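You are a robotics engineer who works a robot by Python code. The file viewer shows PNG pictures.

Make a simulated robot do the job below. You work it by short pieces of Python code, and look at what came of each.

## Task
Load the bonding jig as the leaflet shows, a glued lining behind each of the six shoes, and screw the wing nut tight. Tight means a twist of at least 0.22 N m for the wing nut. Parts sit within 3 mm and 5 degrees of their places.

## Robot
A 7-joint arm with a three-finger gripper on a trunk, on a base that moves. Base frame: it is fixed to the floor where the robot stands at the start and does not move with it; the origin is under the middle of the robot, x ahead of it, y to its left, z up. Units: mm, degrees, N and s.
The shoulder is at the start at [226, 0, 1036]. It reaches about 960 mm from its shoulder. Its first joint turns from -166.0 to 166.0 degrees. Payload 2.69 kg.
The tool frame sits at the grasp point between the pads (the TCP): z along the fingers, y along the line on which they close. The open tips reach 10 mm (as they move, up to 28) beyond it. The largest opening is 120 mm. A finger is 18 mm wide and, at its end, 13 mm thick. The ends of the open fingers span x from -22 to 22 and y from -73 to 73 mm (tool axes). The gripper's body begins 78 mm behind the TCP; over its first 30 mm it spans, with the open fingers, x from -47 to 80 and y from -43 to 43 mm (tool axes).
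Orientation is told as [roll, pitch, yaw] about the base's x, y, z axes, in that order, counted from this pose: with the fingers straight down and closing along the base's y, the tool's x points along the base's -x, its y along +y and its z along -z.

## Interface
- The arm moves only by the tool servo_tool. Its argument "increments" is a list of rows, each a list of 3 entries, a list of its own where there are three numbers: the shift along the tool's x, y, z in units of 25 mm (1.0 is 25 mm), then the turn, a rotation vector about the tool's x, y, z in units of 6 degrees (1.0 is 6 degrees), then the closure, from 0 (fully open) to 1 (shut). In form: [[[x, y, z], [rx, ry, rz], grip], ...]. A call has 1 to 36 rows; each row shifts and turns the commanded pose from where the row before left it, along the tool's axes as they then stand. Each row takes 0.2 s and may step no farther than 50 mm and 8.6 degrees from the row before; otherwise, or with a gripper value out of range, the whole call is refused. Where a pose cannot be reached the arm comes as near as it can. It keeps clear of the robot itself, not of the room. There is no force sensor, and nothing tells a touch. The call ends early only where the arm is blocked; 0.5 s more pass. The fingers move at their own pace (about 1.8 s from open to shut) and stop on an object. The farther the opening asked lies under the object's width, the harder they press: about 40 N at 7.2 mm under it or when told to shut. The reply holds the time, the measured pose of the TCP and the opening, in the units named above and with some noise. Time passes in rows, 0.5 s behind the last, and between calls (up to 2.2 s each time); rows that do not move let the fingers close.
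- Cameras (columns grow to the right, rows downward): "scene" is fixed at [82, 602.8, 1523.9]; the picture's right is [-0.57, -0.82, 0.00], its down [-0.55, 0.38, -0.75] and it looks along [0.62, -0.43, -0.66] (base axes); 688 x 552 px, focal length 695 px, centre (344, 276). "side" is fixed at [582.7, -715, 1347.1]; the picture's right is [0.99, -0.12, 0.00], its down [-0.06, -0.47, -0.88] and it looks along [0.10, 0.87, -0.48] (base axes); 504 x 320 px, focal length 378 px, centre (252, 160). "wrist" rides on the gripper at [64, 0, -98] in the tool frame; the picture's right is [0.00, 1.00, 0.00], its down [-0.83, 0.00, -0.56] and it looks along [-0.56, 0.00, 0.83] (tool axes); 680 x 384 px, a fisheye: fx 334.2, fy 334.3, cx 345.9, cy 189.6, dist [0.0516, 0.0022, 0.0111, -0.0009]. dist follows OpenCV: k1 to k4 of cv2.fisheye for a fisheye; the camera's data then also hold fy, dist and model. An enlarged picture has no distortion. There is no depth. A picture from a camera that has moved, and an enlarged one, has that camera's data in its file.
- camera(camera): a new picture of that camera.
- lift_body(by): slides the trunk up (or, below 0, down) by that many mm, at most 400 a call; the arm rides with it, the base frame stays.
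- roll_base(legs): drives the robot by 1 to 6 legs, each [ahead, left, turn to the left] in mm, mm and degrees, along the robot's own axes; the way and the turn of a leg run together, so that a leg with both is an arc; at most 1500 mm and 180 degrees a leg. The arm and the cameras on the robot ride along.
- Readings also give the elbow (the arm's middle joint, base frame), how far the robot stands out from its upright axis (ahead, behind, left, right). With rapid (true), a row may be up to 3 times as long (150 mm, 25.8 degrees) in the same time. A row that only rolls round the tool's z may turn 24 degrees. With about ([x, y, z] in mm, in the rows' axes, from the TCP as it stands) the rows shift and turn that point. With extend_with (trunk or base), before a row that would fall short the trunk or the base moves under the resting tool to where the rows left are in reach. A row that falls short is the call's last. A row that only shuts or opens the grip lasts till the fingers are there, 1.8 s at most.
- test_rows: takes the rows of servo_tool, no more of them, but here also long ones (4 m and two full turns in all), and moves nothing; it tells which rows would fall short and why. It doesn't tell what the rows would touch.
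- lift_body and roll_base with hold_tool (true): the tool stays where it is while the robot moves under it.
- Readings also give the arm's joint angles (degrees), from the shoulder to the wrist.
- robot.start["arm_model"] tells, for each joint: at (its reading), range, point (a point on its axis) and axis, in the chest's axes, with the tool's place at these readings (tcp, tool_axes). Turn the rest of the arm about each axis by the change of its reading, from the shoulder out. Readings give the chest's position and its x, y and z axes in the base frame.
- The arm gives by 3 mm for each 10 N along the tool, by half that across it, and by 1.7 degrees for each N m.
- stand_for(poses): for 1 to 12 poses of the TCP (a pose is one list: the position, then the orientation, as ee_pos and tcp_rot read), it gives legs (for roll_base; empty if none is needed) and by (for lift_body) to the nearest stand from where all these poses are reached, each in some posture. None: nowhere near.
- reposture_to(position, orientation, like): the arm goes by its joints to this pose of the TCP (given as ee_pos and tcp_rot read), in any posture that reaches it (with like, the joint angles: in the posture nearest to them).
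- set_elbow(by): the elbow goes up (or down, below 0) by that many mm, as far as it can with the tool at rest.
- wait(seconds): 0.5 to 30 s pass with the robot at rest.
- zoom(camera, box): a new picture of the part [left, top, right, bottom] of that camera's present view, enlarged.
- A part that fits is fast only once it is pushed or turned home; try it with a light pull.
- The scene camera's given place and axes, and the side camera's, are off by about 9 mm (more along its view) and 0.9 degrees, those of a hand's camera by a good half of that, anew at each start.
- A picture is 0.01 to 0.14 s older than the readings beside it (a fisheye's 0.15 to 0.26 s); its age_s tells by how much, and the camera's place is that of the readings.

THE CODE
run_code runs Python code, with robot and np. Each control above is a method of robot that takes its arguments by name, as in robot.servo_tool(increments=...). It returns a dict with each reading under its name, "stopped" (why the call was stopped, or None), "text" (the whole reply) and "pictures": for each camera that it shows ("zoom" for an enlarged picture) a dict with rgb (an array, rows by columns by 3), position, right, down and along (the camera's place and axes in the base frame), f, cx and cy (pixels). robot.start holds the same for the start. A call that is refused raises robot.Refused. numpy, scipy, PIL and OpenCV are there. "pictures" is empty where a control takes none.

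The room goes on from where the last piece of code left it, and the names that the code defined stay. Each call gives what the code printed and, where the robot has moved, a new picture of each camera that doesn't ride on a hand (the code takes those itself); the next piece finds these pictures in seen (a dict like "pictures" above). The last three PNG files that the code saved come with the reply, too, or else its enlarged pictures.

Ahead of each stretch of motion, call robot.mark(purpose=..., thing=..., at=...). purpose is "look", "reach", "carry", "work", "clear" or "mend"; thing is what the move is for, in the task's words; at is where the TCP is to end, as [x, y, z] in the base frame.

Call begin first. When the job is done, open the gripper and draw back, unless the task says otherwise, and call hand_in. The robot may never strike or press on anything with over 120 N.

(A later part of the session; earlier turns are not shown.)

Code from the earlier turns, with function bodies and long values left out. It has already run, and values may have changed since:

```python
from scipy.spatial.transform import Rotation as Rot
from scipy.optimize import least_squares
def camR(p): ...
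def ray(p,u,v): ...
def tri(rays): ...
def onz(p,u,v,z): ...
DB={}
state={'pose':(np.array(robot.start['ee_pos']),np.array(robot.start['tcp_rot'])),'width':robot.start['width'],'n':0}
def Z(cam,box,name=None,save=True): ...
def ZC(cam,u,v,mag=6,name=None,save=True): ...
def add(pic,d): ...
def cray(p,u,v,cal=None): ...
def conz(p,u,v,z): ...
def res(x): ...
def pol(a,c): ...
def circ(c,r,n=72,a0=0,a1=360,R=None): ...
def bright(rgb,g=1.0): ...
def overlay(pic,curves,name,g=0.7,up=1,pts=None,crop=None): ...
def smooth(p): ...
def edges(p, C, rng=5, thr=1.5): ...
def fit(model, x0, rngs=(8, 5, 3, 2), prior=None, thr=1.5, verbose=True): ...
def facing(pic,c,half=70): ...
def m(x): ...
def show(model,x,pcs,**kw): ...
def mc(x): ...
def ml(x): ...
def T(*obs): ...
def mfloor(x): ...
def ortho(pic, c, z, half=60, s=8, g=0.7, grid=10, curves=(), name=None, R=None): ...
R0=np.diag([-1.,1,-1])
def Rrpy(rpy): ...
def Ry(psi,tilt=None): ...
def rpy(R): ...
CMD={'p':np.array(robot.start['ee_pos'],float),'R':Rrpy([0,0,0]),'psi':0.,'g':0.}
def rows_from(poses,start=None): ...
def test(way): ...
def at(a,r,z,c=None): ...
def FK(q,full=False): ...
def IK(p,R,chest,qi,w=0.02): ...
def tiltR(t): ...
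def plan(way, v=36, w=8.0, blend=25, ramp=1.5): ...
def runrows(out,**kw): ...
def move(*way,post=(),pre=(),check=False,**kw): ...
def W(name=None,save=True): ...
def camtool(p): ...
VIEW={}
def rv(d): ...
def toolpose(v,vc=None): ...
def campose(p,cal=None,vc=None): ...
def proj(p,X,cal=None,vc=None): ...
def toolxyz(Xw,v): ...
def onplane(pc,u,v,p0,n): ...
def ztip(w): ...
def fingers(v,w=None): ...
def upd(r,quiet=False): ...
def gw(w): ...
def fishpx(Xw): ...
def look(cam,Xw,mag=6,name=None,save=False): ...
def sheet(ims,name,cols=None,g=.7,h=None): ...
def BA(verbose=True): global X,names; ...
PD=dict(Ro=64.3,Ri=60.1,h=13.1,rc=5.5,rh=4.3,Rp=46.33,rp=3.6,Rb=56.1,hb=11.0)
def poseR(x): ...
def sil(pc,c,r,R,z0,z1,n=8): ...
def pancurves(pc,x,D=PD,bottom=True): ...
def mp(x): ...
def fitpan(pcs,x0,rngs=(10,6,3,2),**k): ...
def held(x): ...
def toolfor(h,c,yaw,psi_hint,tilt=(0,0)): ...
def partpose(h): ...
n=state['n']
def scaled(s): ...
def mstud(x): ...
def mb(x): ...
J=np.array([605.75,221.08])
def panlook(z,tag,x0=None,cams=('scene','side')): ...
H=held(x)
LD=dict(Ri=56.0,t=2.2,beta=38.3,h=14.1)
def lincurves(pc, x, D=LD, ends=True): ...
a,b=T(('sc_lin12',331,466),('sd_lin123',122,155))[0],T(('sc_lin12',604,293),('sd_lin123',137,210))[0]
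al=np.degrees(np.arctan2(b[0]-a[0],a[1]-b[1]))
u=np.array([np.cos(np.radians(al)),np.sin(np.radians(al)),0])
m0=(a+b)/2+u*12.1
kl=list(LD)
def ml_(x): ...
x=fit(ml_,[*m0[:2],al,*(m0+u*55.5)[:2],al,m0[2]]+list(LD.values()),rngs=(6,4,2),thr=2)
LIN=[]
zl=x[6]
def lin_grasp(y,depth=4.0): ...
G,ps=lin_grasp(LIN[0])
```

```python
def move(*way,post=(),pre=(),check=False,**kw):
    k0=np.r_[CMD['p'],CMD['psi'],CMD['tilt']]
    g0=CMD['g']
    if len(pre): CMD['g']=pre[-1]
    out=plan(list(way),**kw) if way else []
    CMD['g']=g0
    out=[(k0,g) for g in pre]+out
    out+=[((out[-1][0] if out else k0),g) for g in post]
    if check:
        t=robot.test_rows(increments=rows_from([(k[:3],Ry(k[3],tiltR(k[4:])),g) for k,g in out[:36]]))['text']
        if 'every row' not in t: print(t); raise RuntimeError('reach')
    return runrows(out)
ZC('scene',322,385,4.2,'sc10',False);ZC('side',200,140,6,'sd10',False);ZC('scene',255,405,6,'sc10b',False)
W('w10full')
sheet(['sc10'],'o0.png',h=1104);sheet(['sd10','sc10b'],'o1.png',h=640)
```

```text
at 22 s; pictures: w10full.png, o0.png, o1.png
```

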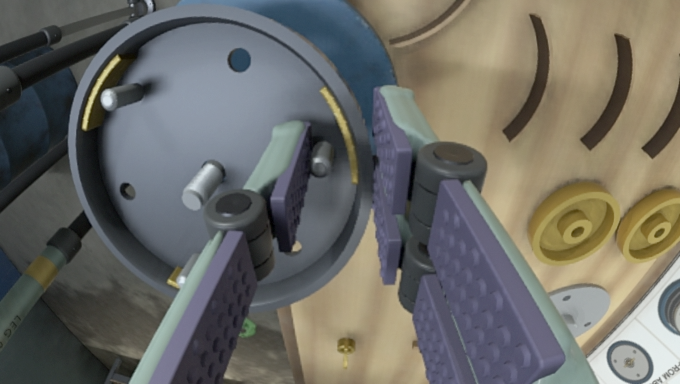

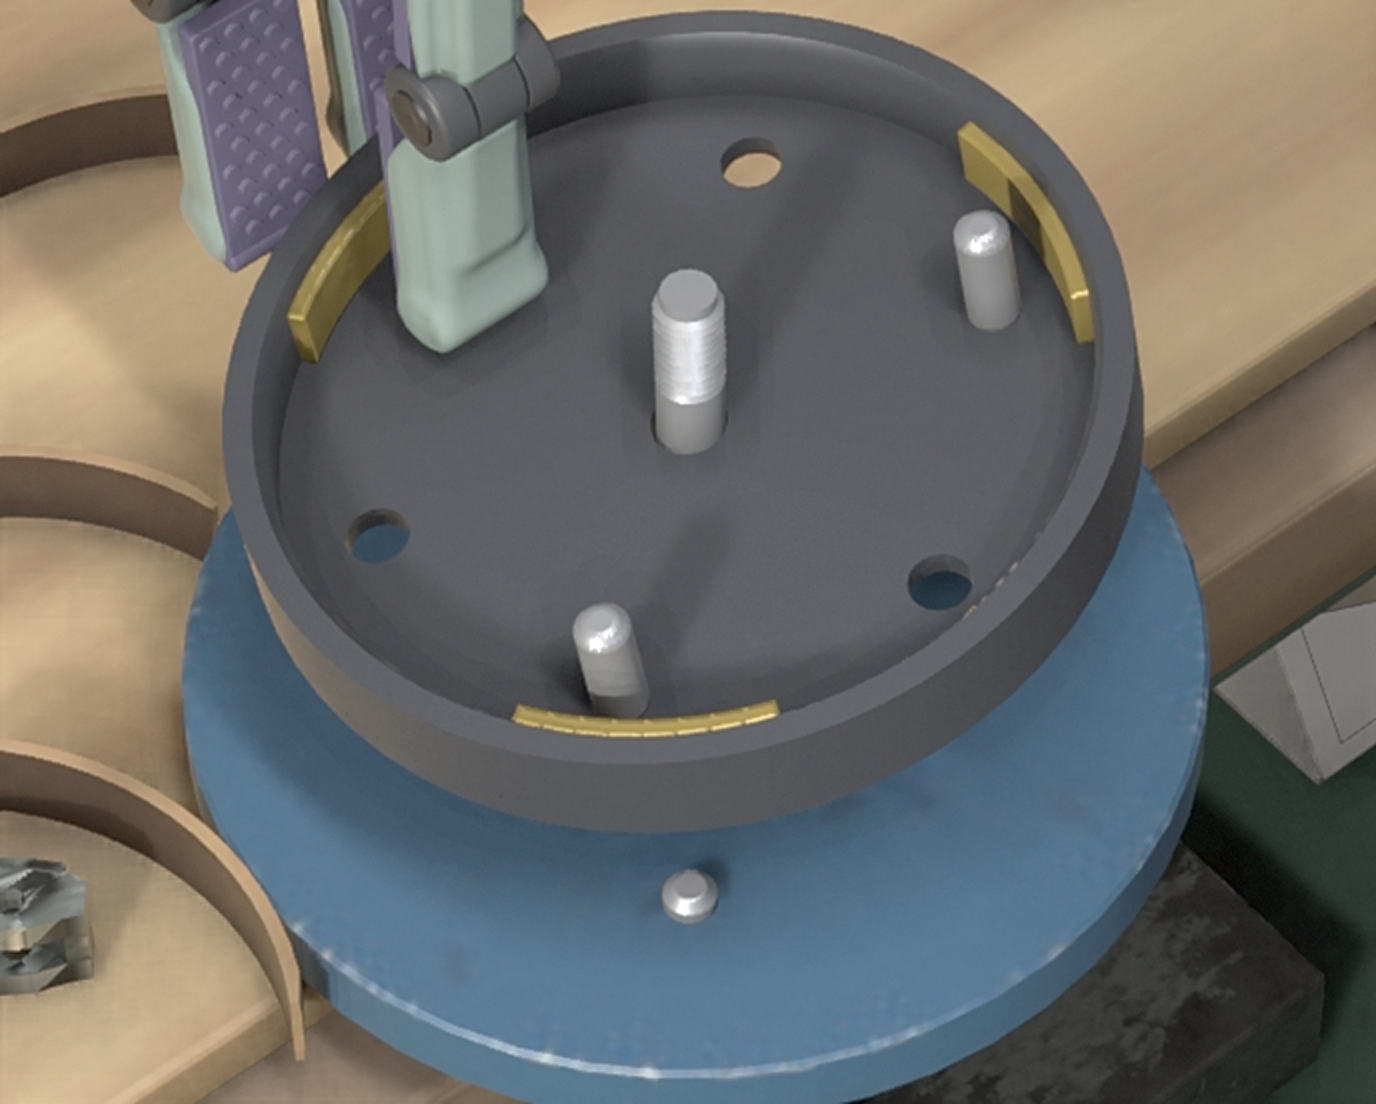

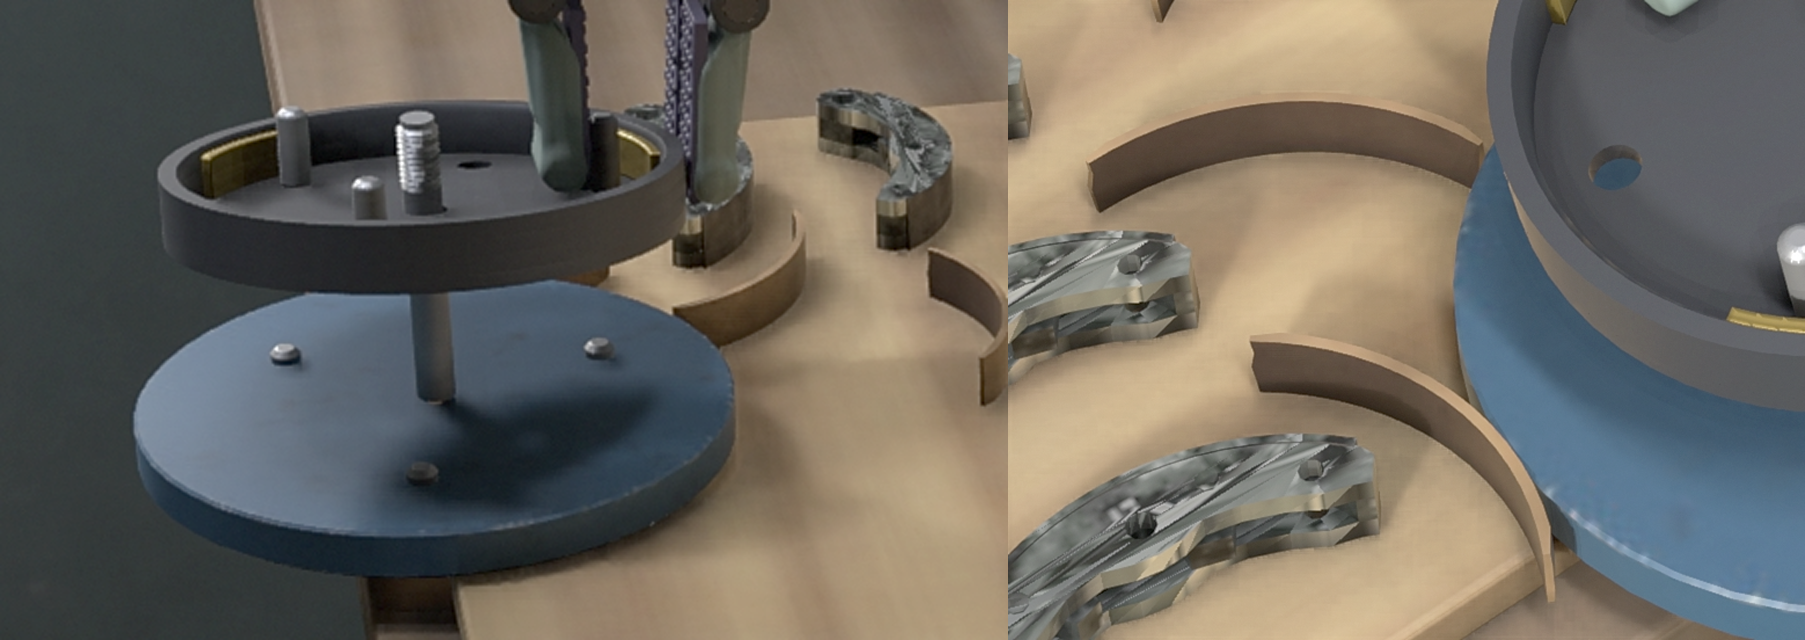

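```python
st=T(('sc10',344,146),('sd10',208.5,59.5));print(st)
pp=[T(('sc10',345,442),('sd10',142.5,174))]
print(pp)
def basecurves(pc,x):
    c=np.array(x[:3]);R=poseR(x);L=[circ(c,75.04,150,R=R)]+sil(pc,c,4.9,R,5,55,20)
    for k in range(3):
        a=np.radians(120*k);L.append(circ(c+R@[46.4*np.cos(a),46.4*np.sin(a),4.2],1.9,14,R=R))
    return [(pc,C) for C in L]
x=fit(lambda x:basecurves('sc_base',x)+basecurves('sd_base',x),[*J,845.5,31.7,0,0],rngs=(4,3,2));BASE0=x
b0=[st[0][0]+2,st[0][1]-1,845.5,25,0,-1.5]
xB=fit(lambda x:basecurves('sc10',x)+basecurves('sd10',x),b0,rngs=(14,10,6,3,2))
xP=fitpan(['sc10','sd10'],[*st[0][:2],896,6,-1,-1],rngs=(16,10,6,3,2))
sheet([overlay(pc,[C for q,C in basecurves(pc,xB)+pancurves(pc,xP)],None,up=2) for pc in ('sc10','sd10')],'o1.png',h=800)
print('board edge',conz('sc_lin12',688,407,833),conz('sc_lin12',478,552,833))
print(state['pose'],toolpose(state['n']))
```

```text
(array([540.27, 334.22, 922.49]), [np.float64(0.1471821278600088), np.float64(0.14718212786021578)])
[(array([501.61, 359.82, 850.66]), [np.float64(0.06259629229190482), np.float64(0.0625962922918378)])]
fit n 298 med 0.23 [605.38 221.49 845.72  31.1    0.21  -0.  ]
fit n 211 med 0.22 [539.89 334.61 846.12  27.14   0.32   0.2 ]
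fit n 198 med 0.35 [541.49 334.26 895.15   4.48  -6.55  -0.34]
board edge [539.53 325.75 833.  ] [532.15 380.8  833.  ]
(array([593.5, 351.5, 923. ]), array([ -1.5,  -1.7, -83.6])) (array([592.63, 350.63, 922.54]), array([[-0.11,  0.99, -0.02],
       [ 0.99,  0.11, -0.03],
       [-0.03, -0.02, -1.  ]]))
at 22 s; pictures: none, as the robot has not moved
```

View /workdir/runs/start0/o1.png

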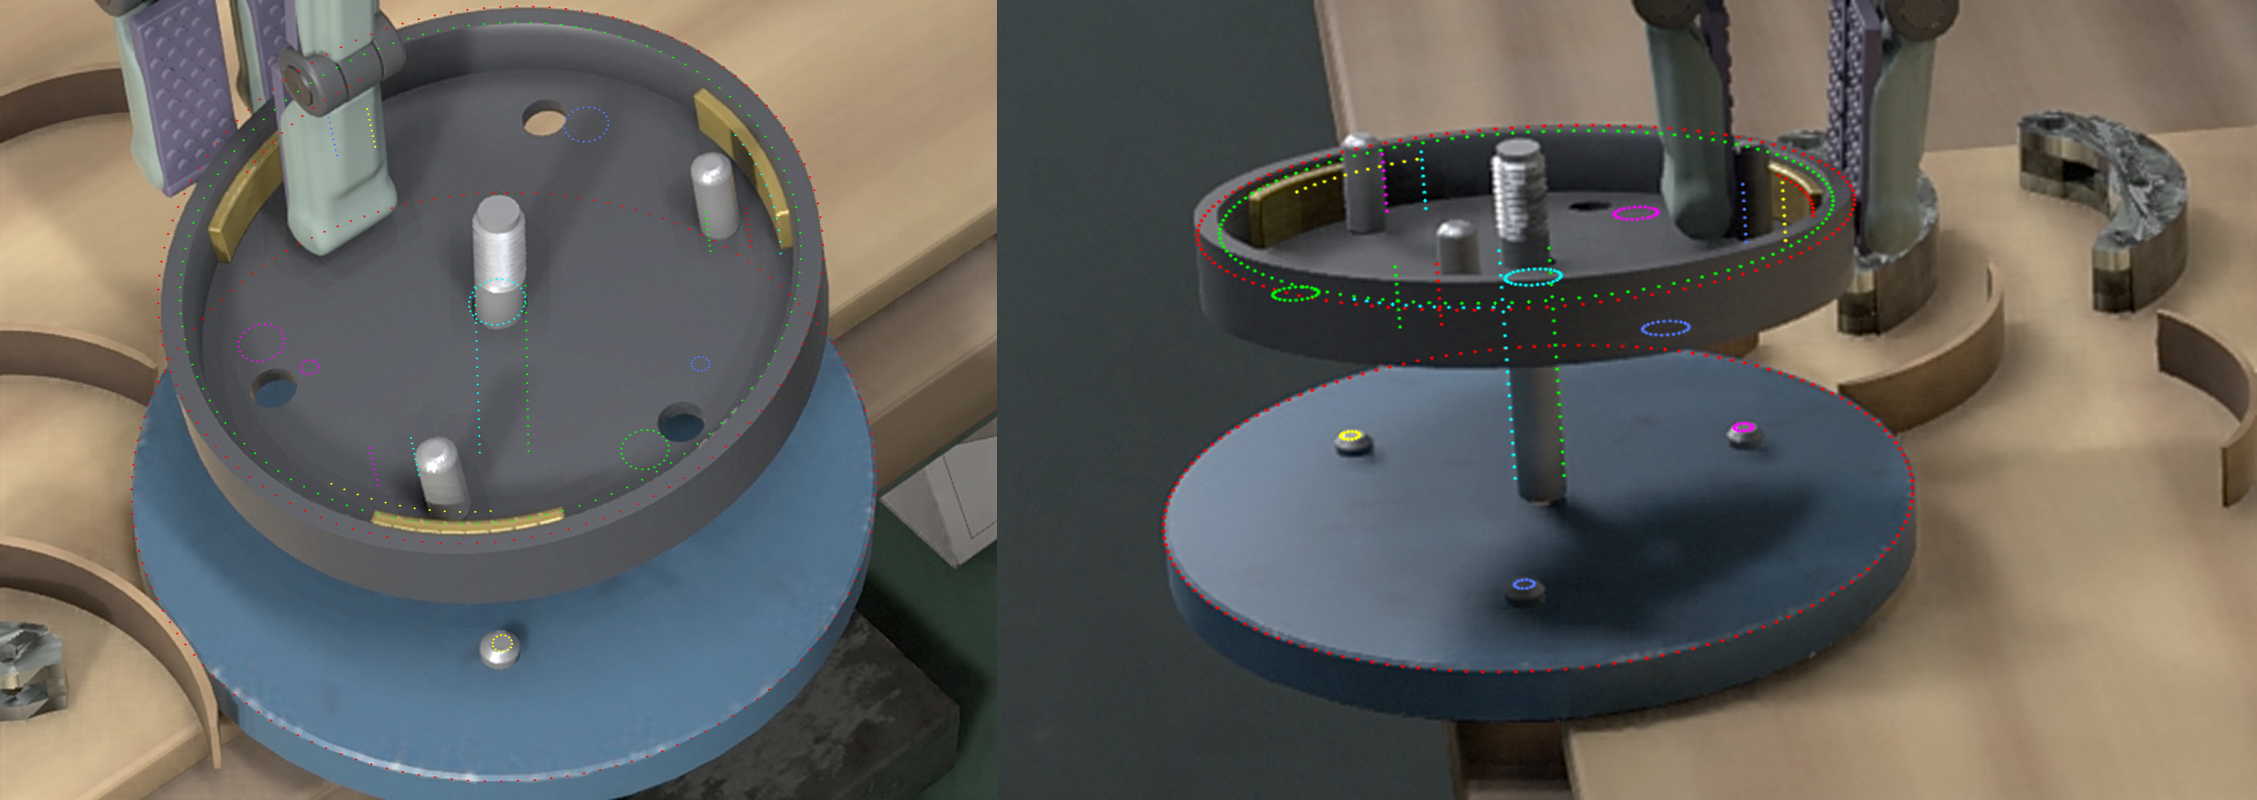

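```python
def frompts(model_pts,obs,x0):
    def f(x):
        R=poseR(x);return np.concatenate([proj(DB[pc],np.array(x[:3])+R@model_pts[k])-[u,v] for k,pc,u,v in obs])
    s=least_squares(f,x0);print('pts',s.x,'rms',np.sqrt(np.mean(s.fun**2)));return s.x
def pp_(a,z): return np.array([PD['Rp']*np.cos(np.radians(a)),PD['Rp']*np.sin(np.radians(a)),z])
PANP={'O':np.zeros(3),'P0':pp_(0,19.2),'P1':pp_(120,19.2),'P2':pp_(240,19.2),'H0':pp_(60,0),'H1':pp_(180,0),'H2':pp_(300,0)}
x=frompts(PANP,[('P1','sc10',301,311),('P1','sd10',145.5,55),('P2','sc10',491,115),('P2','sd10',183.5,90.5),('H0','sc10',189.5,267.5),('H0','sd10',236.5,82),('H1','sc10',470,291),('H2','sc10',375.5,81),('O','sc10',345,213.5)],[540,334,895,15,-6,0])
xP=fitpan(['sc10','sd10'],x,rngs=(5,3,2))
look('wrist',xP[:3],2.6,'w10');xa=fitpan(['w10'],xP,rngs=(14,8,5,3,2))
p,R=toolpose(state['n']);print('pan in tool',R.T@(xa[:3]-p),np.degrees(Rot.from_matrix(R.T@poseR(xa)@H[1].T).as_rotvec()),'before',H[0])
sheet([overlay(pc,[C for q,C in pancurves(pc,xP)],None,up=2) for pc in ('sc10','sd10')],'m1.png',h=700)
overlay('w10',[C for q,C in pancurves('w10',xa)],'m2.png');
```

```text
pts [539.27 335.22 896.76  15.75  -8.38   0.18] rms 1.7058970796551036
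fit n 336 med 0.38 [539.25 335.22 896.51  15.94  -8.66   0.11]
fit n 56 med 0.43 [540.15 334.47 897.24  13.8   -6.81   0.47]
pan in tool [ -9.27 -53.36  26.88] [ 1.05 -5.2  -7.51] before [  1.65 -53.95  28.18]
at 22 s; pictures: m1.png, m2.png
```

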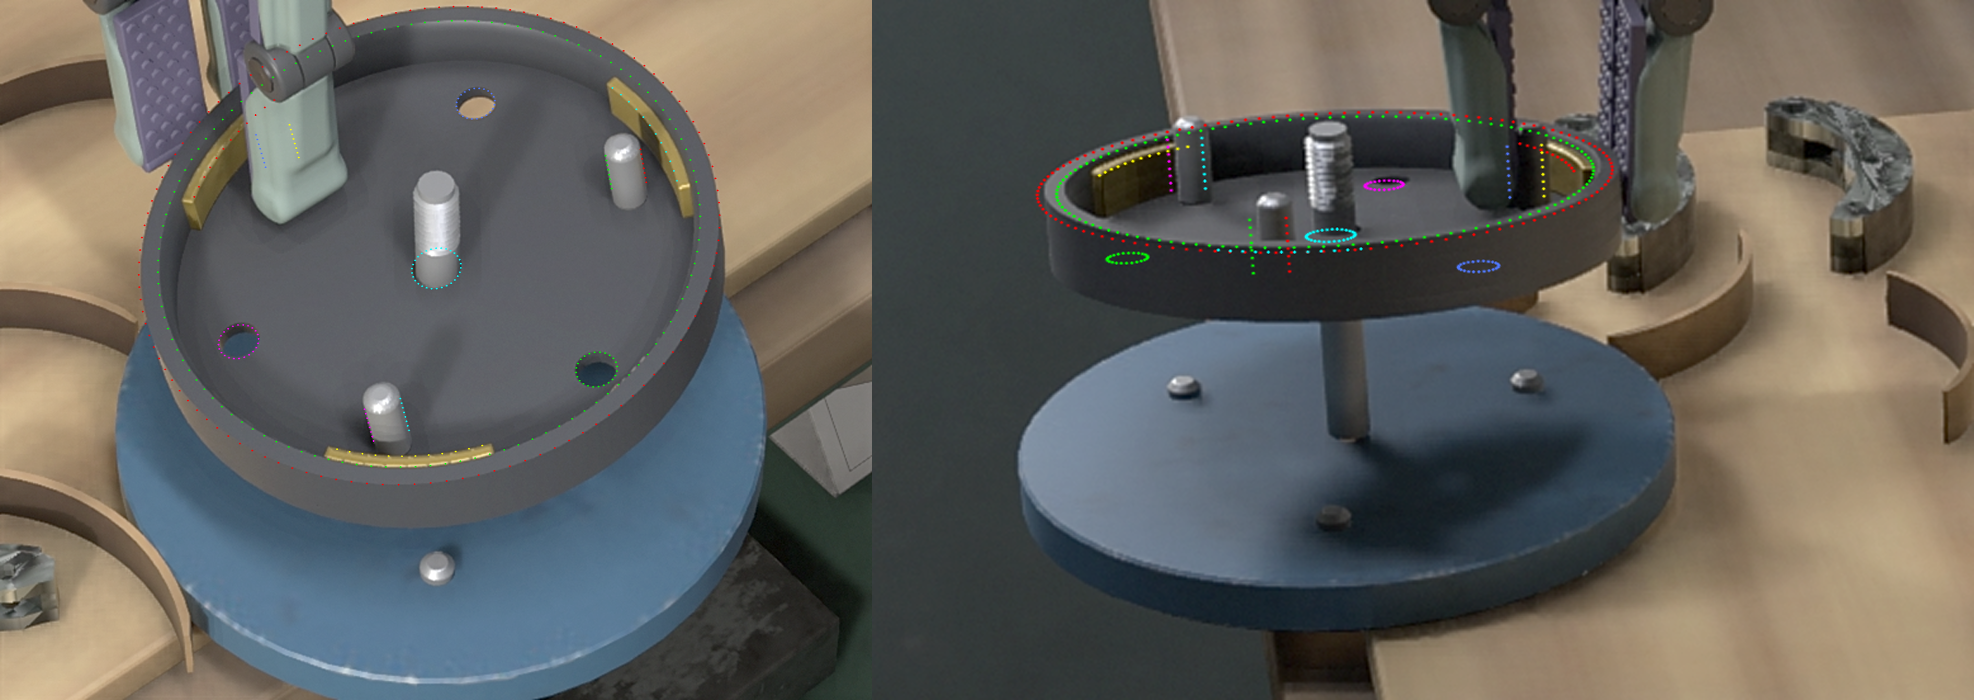

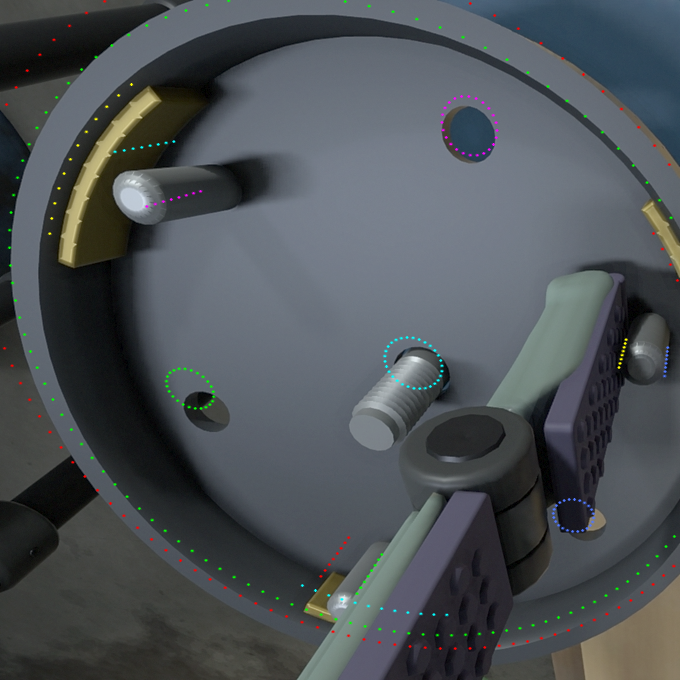

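```python
ZC('scene',322,385,4.2,'sc10c',False);ZC('side',200,140,6,'sd10c',False)
print(np.abs(DB['sc10c']['rgb'].astype(int)-DB['sc10']['rgb']).mean(),np.abs(DB['sd10c']['rgb'].astype(int)-DB['sd10']['rgb']).mean())
xw=frompts(PANP,[('P1','w10',133,198),('P0','w10',643,368),('P2','w10',341,604),('H0','w10',469,134),('H1','w10',207,412),('O','w10',423,374)],xP)
xa=fitpan(['w10'],xw,rngs=(5,3,2))
p,R=toolpose(state['n']);print('pan in tool',R.T@(xa[:3]-p),np.degrees(Rot.from_matrix(R.T@poseR(xa)@H[1].T).as_rotvec()),'before',H[0])
x1=fitpan(['sc10c'],xP,rngs=(5,3,2));x2=fitpan(['sd10c'],xa,rngs=(8,5,3,2))
xP=fitpan(['sc10c','sd10c'],xa,rngs=(8,5,3,2))
sheet([overlay(pc,[C for q,C in pancurves(pc,xP)],None,up=2) for pc in ('sc10c','sd10c')],'m1.png',h=700)
overlay('w10',[C for q,C in pancurves('w10',xa)],'m2.png');
```

```text
0.9794650881923379 0.8355220734126985
pts [540.74 331.72 895.64  16.84 -10.92   0.32] rms 2.26979343108891
fit n 230 med 0.15 [541.03 331.66 896.12  17.4  -11.82  -0.07]
pan in tool [-12.12 -52.77  28.08] [  1.73 -10.25 -10.99] before [  1.65 -53.95  28.18]
fit n 282 med 0.15 [541.83 333.6  893.14  15.81  -8.71  -0.44]
fit n 135 med 0.41 [540.54 339.7  892.77  16.54 -11.12   1.03]
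fit n 285 med 0.4 [540.89 333.83 895.94  16.29 -10.33  -1.11]
at 22 s; pictures: m1.png, m2.png
```

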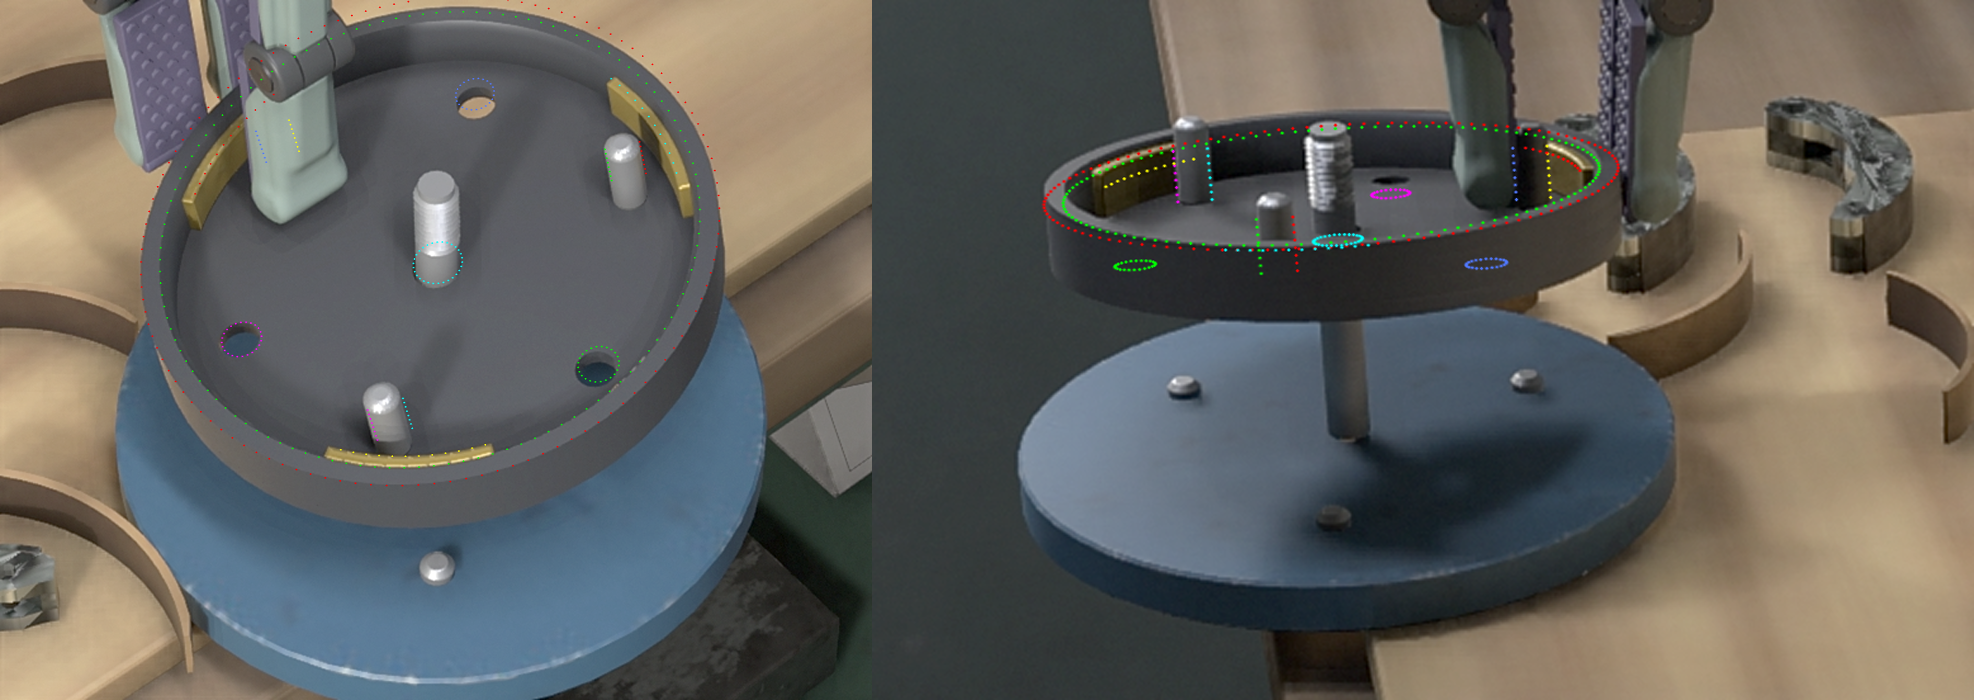

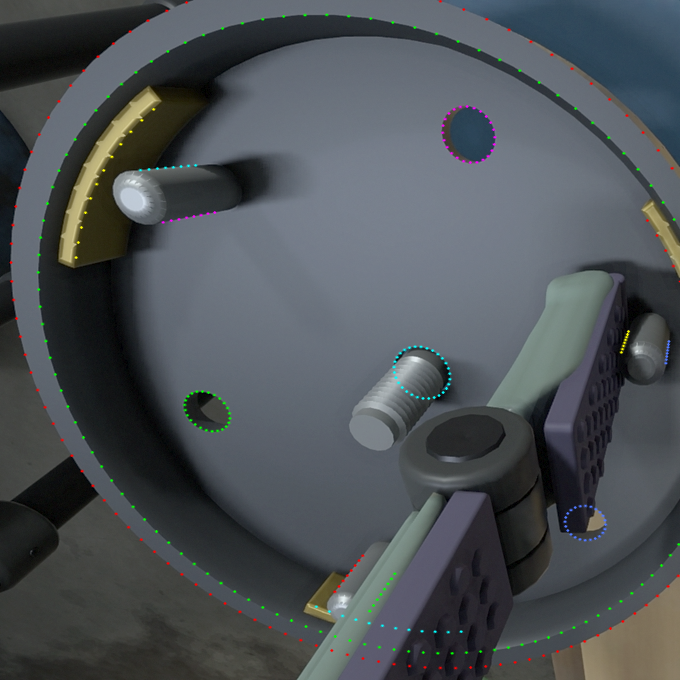

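```python
robot.mark(purpose='mend',thing='jig base, dragged out of place',at=[652.,195.,923.])
def resync(r=None):
    r=r or state['r'];p=(np.array(r['ee_pos'])+VIEW[state['n']][0])/2;R=Rrpy(r['tcp_rot'])
    s=least_squares(lambda y:np.degrees(Rot.from_matrix(Ry(y[0],tiltR(y[1:]))@R.T).as_rotvec()),[CMD['psi'],0,0])
    CMD.update(p=p,psi=float(s.x[0]),tilt=s.x[1:].copy(),R=Ry(s.x[0],tiltR(s.x[1:])))
resync();CMD['g']=gw(10);print(CMD)
upd(robot.wait(seconds=0.5))
ZC('scene',322,385,4.2,'sc11',False);ZC('side',200,140,6,'sd11',False);look('wrist',xP[:3],2.6,'w11')
xB=fit(lambda x:basecurves('sc11',x)+basecurves('sd11',x),xB,rngs=(10,6,3,2))
xa=fitpan(['w11'],[541,333,896,16,-8,0],rngs=(25,16,10,5,3,2))
xP=fitpan(['sc11','sd11'],[540,334.5,896,15.8,-7.5,0],rngs=(16,10,5,3,2))
sheet([overlay(pc,[C for q,C in pancurves(pc,xP)],None,up=2) for pc in ('sc11','sd11')],'a11.png',h=700)
overlay('w11',[C for q,C in pancurves('w11',xa)],'b11.png');
```

```text
{'p': array([593.07, 351.06, 922.77]), 'R': array([[-0.11,  0.99, -0.02],
       [ 0.99,  0.11, -0.03],
       [-0.03, -0.03, -1.  ]]), 'psi': -83.62225585157736, 'g': 0.9166666666666666, 'tilt': array([-1.86,  1.3 ])}
v 11 t 22.2 pos [594.43 350.95 923.66] w 22.0 | cam-cmd [ 1.36 -0.12  0.89] [-0.07 -0.08  0.07] ee-cmd [-0.67 -0.66  0.83] | q [ 31. 109. -81. 120. -68.  90.  -6.] 
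fit n 205 med 0.21 [539.94 334.57 846.1   27.3    0.27   0.16]
fit n 216 med 0.15 [542.43 334.14 894.77  15.21  -7.85  -0.96]
fit n 458 med 0.31 [539.97 334.07 895.4   14.87  -7.23  -0.73]
at 22 s; pictures: scene, side, a11.png, b11.png
```

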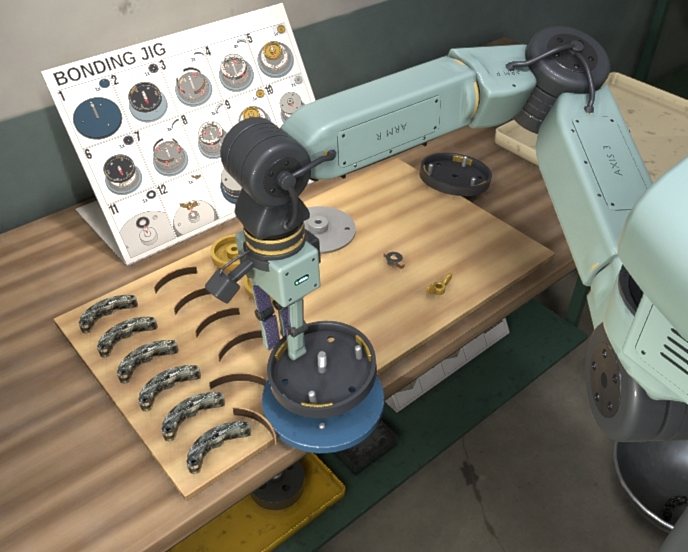

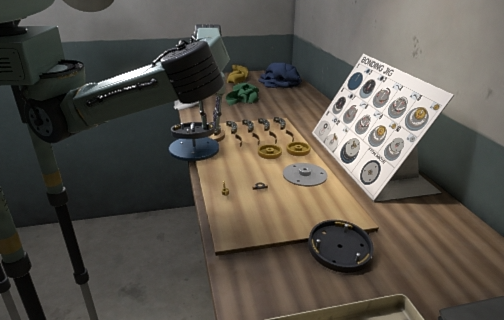

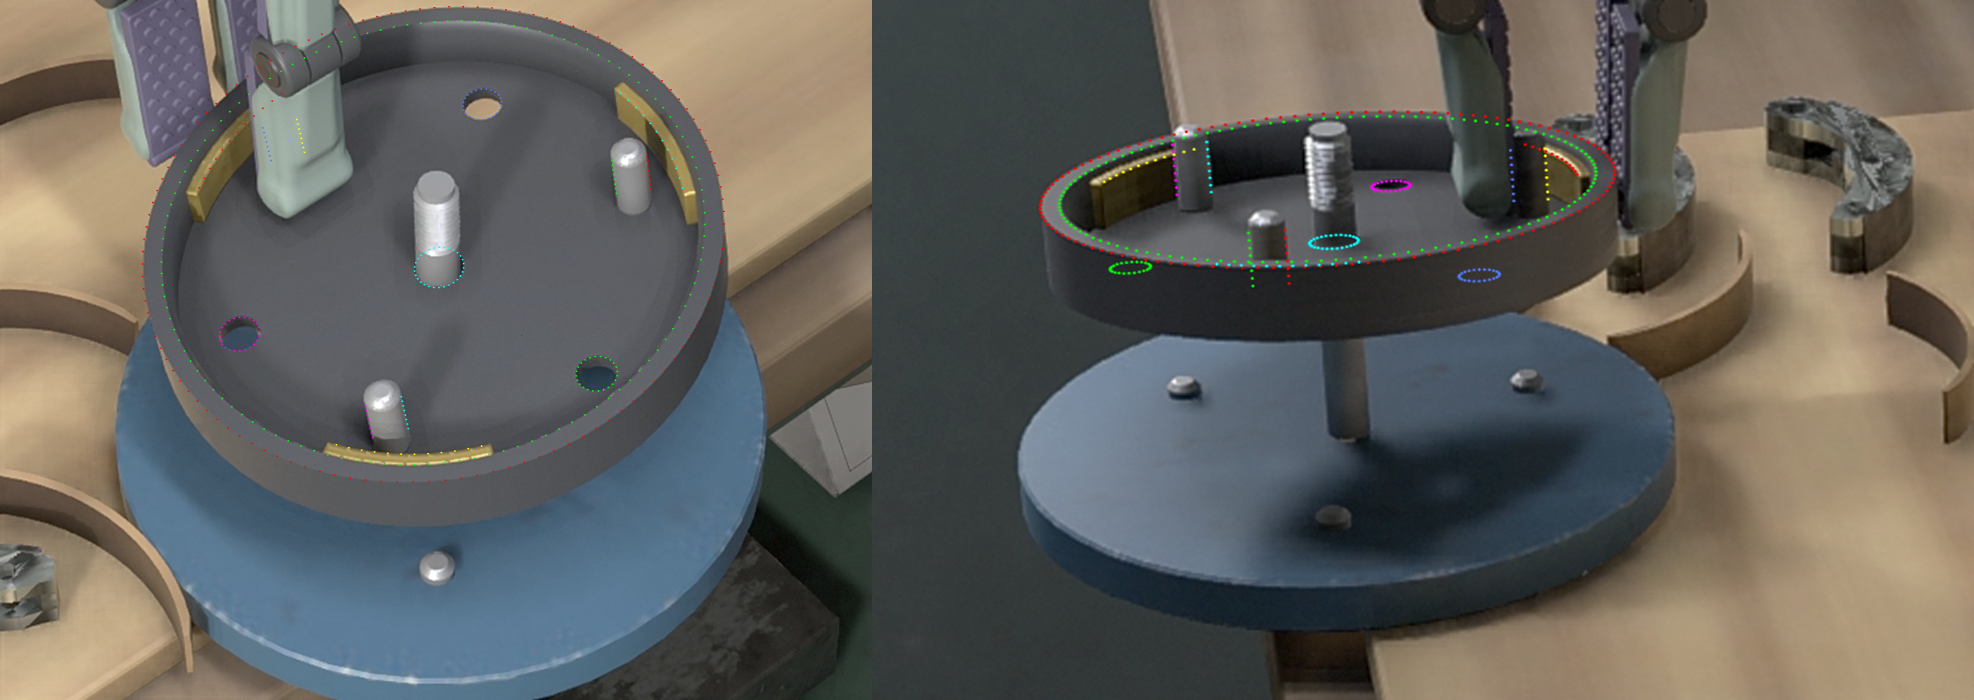

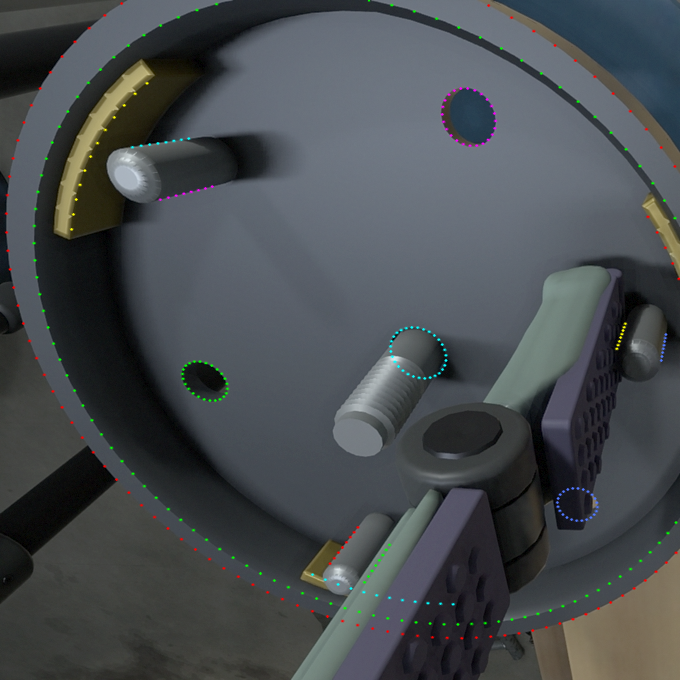

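```python
ZC('scene',255,405,6,'sc11b',False)
def lin_from_ends(a,b):
    # a: inner top end on the counter-clockwise side, b: the other end
    al=np.degrees(np.arctan2(b[0]-a[0],a[1]-b[1]));u=np.array([np.cos(np.radians(al)),np.sin(np.radians(al)),0]);return np.r_[(a+b)/2+u*12.2,al,0,0]
k=552/640
for i,(a,b) in enumerate([(((1253-1008)*k,342*k),((1546-1008)*k,545*k)),(((1093-1008)*k,165*k),((1479-1008)*k,147*k))]):
    y=lin_from_ends(conz('sc11b',*a,847.1),conz('sc11b',*b,847.1));print(y)
    y=fit(lambda y:lincurves('sc11b',[y[0],y[1],847.15,y[2],0,0]),[y[0],y[1],y[3]],rngs=(10,6,3,2),thr=2);LIN[i]=np.array([y[0],y[1],847.15,y[2],0,0])
def linpts(y):
    R=poseR(y);c=np.array(y[:3])-R[:,0]*LD['Ri'];return np.vstack([circ(c,LD['Ri']+t,30,-LD['beta'],LD['beta'],R=R) for t in (0,LD['t'])])
for i in (0,1,2):
    P=linpts(LIN[i])[:,:2];print(i,LIN[i],P[[0,29]],[round(float(np.min(np.linalg.norm(P-(xB[:2]+s*np.array([np.cos(np.radians(-66)),np.sin(np.radians(-66))])),axis=1)))-75,1) for s in (0,3,6,12,25,50)])
overlay('sc11b',[C for y in LIN[:2] for q,C in lincurves('sc11b',y)],'a12.png');
```

```text
[555.35 413.13 847.1  -71.6    0.     0.  ]
fit n 134 med 0.09 [554.82 413.83 -72.53]
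[628.51 405.44 847.1  -30.15   0.     0.  ]
fit n 97 med 0.08 [629.33 405.85 -29.85]
0 [554.82 413.83 847.15 -72.53   0.     0.  ] [[518.1  415.08]
 [584.2  435.88]] [-0.5, 2.3, 5.1, 10.6, 22.8, 46.6]
1 [629.33 405.85 847.15 -29.85   0.     0.  ] [[601.49 381.87]
 [635.98 441.98]] [2.0, 2.7, 3.5, 5.4, 10.8, 25.2]
2 [687.14 378.6  847.06   6.18   0.     0.  ] [[678.73 342.83]
 [671.27 411.73]] [64.0, 63.0, 62.0, 60.3, 57.3, 55.2]
at 22 s; pictures: a12.png
```

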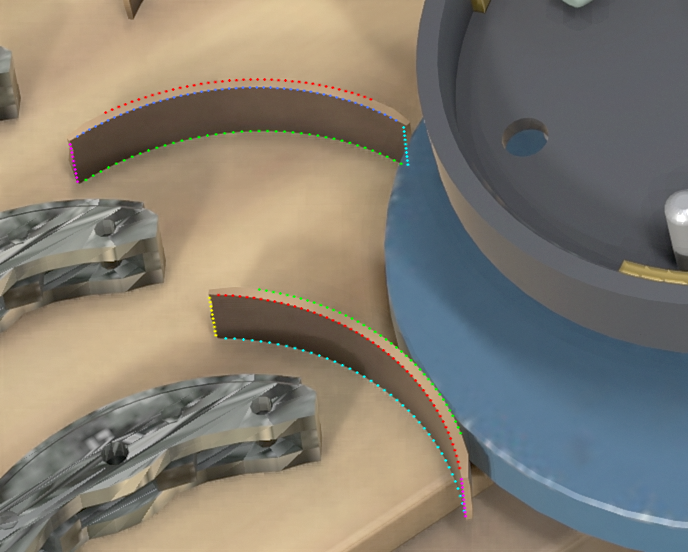

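```python
H=held(xP)
def partpath(H,xs,g=None):
    out=[];ps=CMD['psi']
    for x in xs:
        t=toolfor(H,x[:3],x[3],ps,tilt=x[4:6]);ps=t['psi'];out.append((np.r_[t['p'],ps,t['tilt']],CMD['g'] if g is None else g))
    return out
def ease(n): t=np.arange(1,n+1)/n; return t*t*(3-2*t)
d=(J-xB[:2]);L=np.linalg.norm(d);d/=L;print(L,np.degrees(np.arctan2(d[1],d[0])))
xs=[]
for i,e in enumerate(ease(15)):
    lv=min(1,(i+1)/5);s=30*((i+1)/15)**3
    xs.append(np.r_[xP[:2]+d*s,xP[2],xP[3]+(-50-xP[3])*e,xP[4:6]*(1-lv)])
out=partpath(H,xs)
print(robot.test_rows(increments=rows_from([(k[:3],Ry(k[3],tiltR(k[4:])),g) for k,g in out]))['text'])
runrows(out)
def jiglook(tag,xB0,xP0,mag=4.2):
    c=np.r_[xB0[:2],872]
    look('scene',c,mag,'sc'+tag);look('side',c,5.5,'sd'+tag);pcs=['sc'+tag,'sd'+tag]
    look('wrist',xP0[:3],2.6,'w'+tag);xa=fitpan(['w'+tag],xP0,rngs=(30,20,10,5,3,2))
    xP=fitpan(pcs,xa,rngs=(16,10,5,3,2))
    xB=fit(lambda x:basecurves(pcs[0],x)+basecurves(pcs[1],x),np.r_[xP[:2],xB0[2:]],rngs=(14,10,6,3,2))
    sheet([overlay(pc,[C for q,C in pancurves(pc,xP)+basecurves(pc,xB)],None,up=2) for pc in pcs],'a'+tag+'.png',h=700)
    overlay('w'+tag,[C for q,C in pancurves('w'+tag,xa)],'b'+tag+'.png')
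    return xB,xP,xa
xB,xP,xa=jiglook('12',np.r_[xs[-1][:2],xB[2:]],partpose(H))
```

```text
131.19090263057274 -59.89232746516252
every row is in reach
v 12 t 25.7 pos [587.48 268.44 927.23] w 21.7 | cam-cmd [-2.42  2.99  3.21] [ 0.51  0.45 -0.11] ee-cmd [-4.1   3.36  2.19] | q [ 52. 107. -74. 132. -70.  84.  51.] 
fit n 43 med 0.39 [558.34 306.27 901.28 -46.89   1.48  -5.45]
fit n 156 med 0.4 [557.29 307.7  900.91 -47.35   2.91  -4.35]
fit n 190 med 0.18 [555.09 315.07 846.03  25.56   0.28   0.18]
at 26 s; pictures: scene, side, a12.png, b12.png
```

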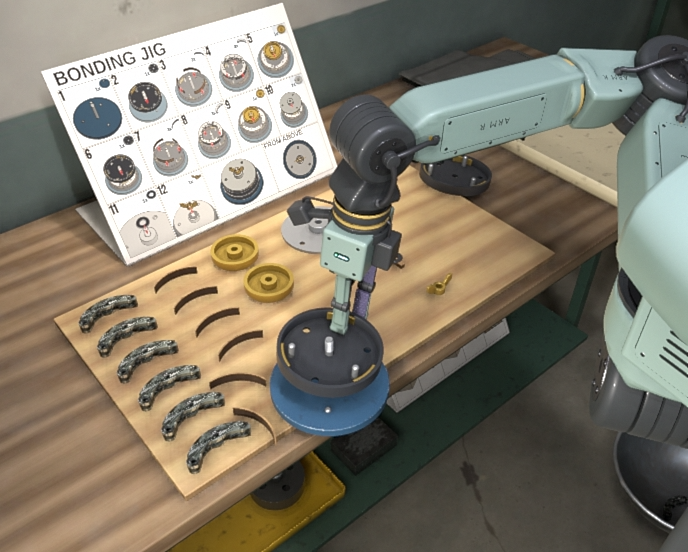

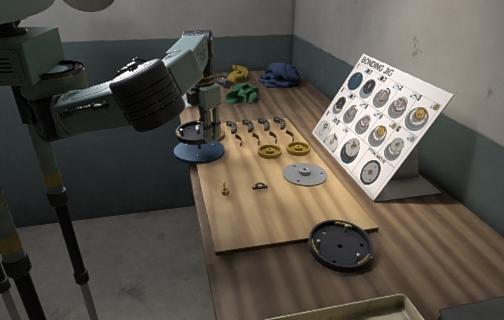

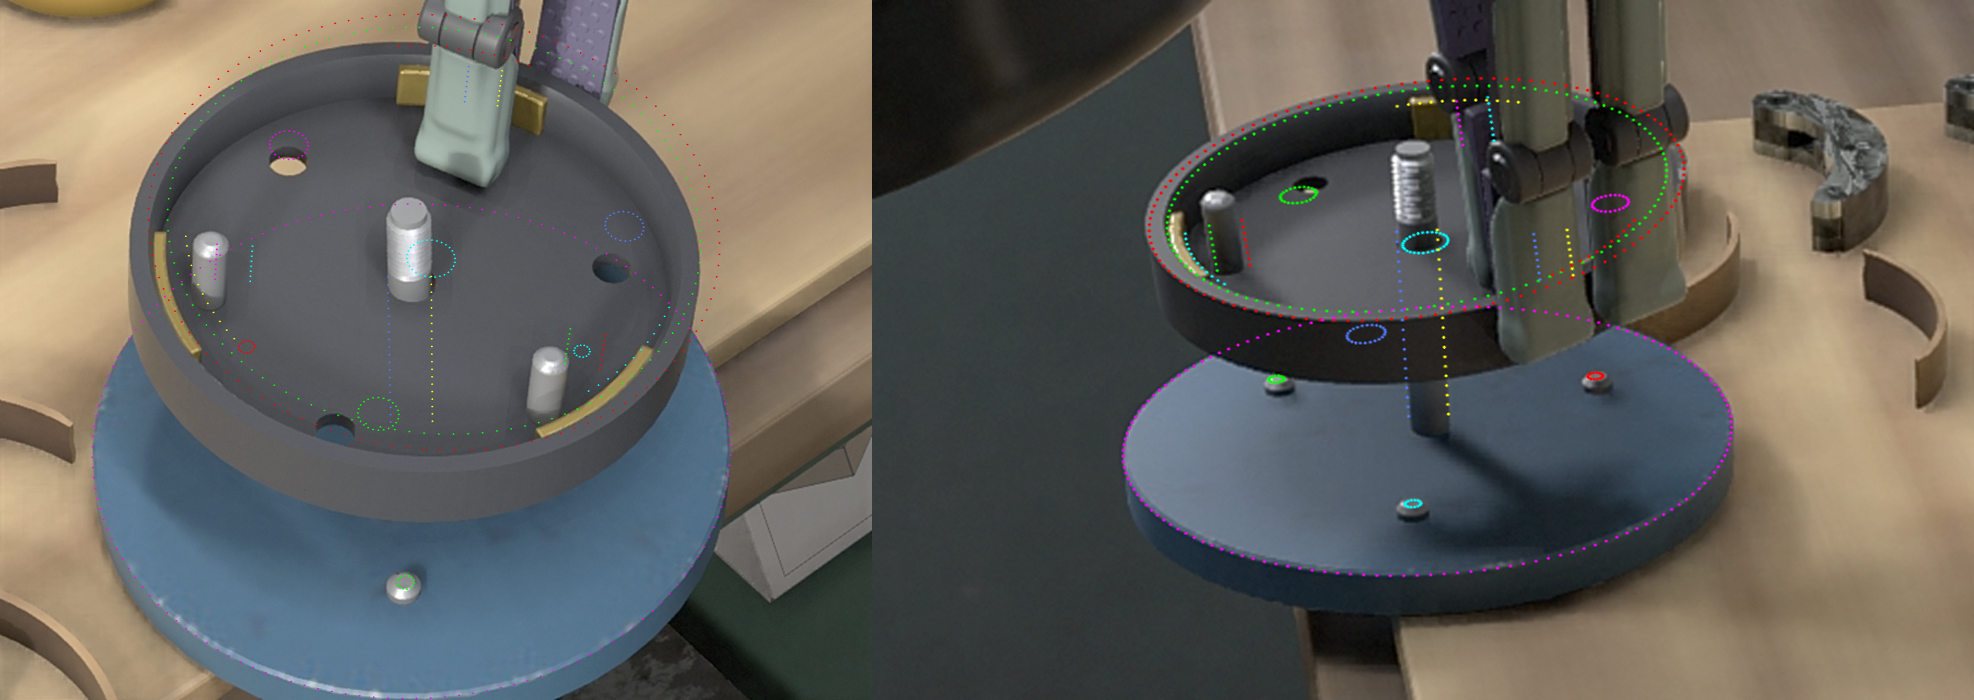

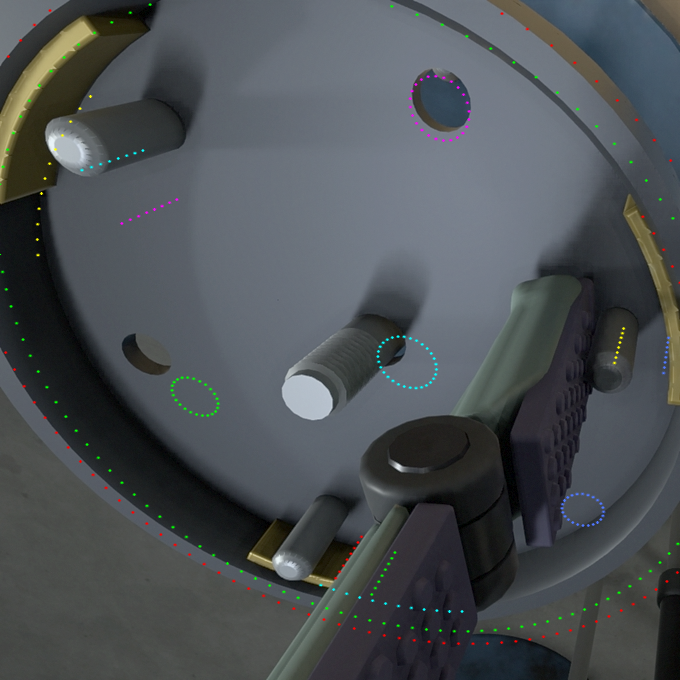

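```python
xw=frompts(PANP,[('P1','w12',67,150),('P0','w12',613,378),('P2','w12',288,568),('H0','w12',441,100),('H1','w12',146,354),('O','w12',378,341)],xa)
xa=fitpan(['w12'],xw,rngs=(5,3,2));xP=fitpan(['sc12','sd12'],xa,rngs=(14,10,5,3,2))
p,R=toolpose(state['n']);print('pan in tool',R.T@(xa[:3]-p),np.degrees(Rot.from_matrix(R.T@poseR(xa)@R0.T@np.eye(3)).as_rotvec()), CMD['tilt'],CMD['psi'])
sheet([overlay(pc,[C for q,C in pancurves(pc,xP)],None,up=2) for pc in ('sc12','sd12')],'a12b.png',h=700)
look('side',CMD['p']+[0,0,10],4,'t1');look('scene',CMD['p']+[0,0,10],5,'t2');sheet(['t1','t2'],'b12b.png')
```

```text
pts [557.74 313.42 898.2  -54.26   3.59  -3.93] rms 1.246079160152838
fit n 200 med 0.19 [557.31 313.56 897.63 -54.05   2.93  -3.43]
fit n 420 med 0.23 [555.52 313.94 897.9  -54.17   3.21  -2.99]
pan in tool [ -5.08 -53.13  31.21] [ -0.23  -1.9  -94.53] [ 4.12 -4.  ] -148.39491287281962
at 26 s; pictures: a12b.png, b12b.png
```

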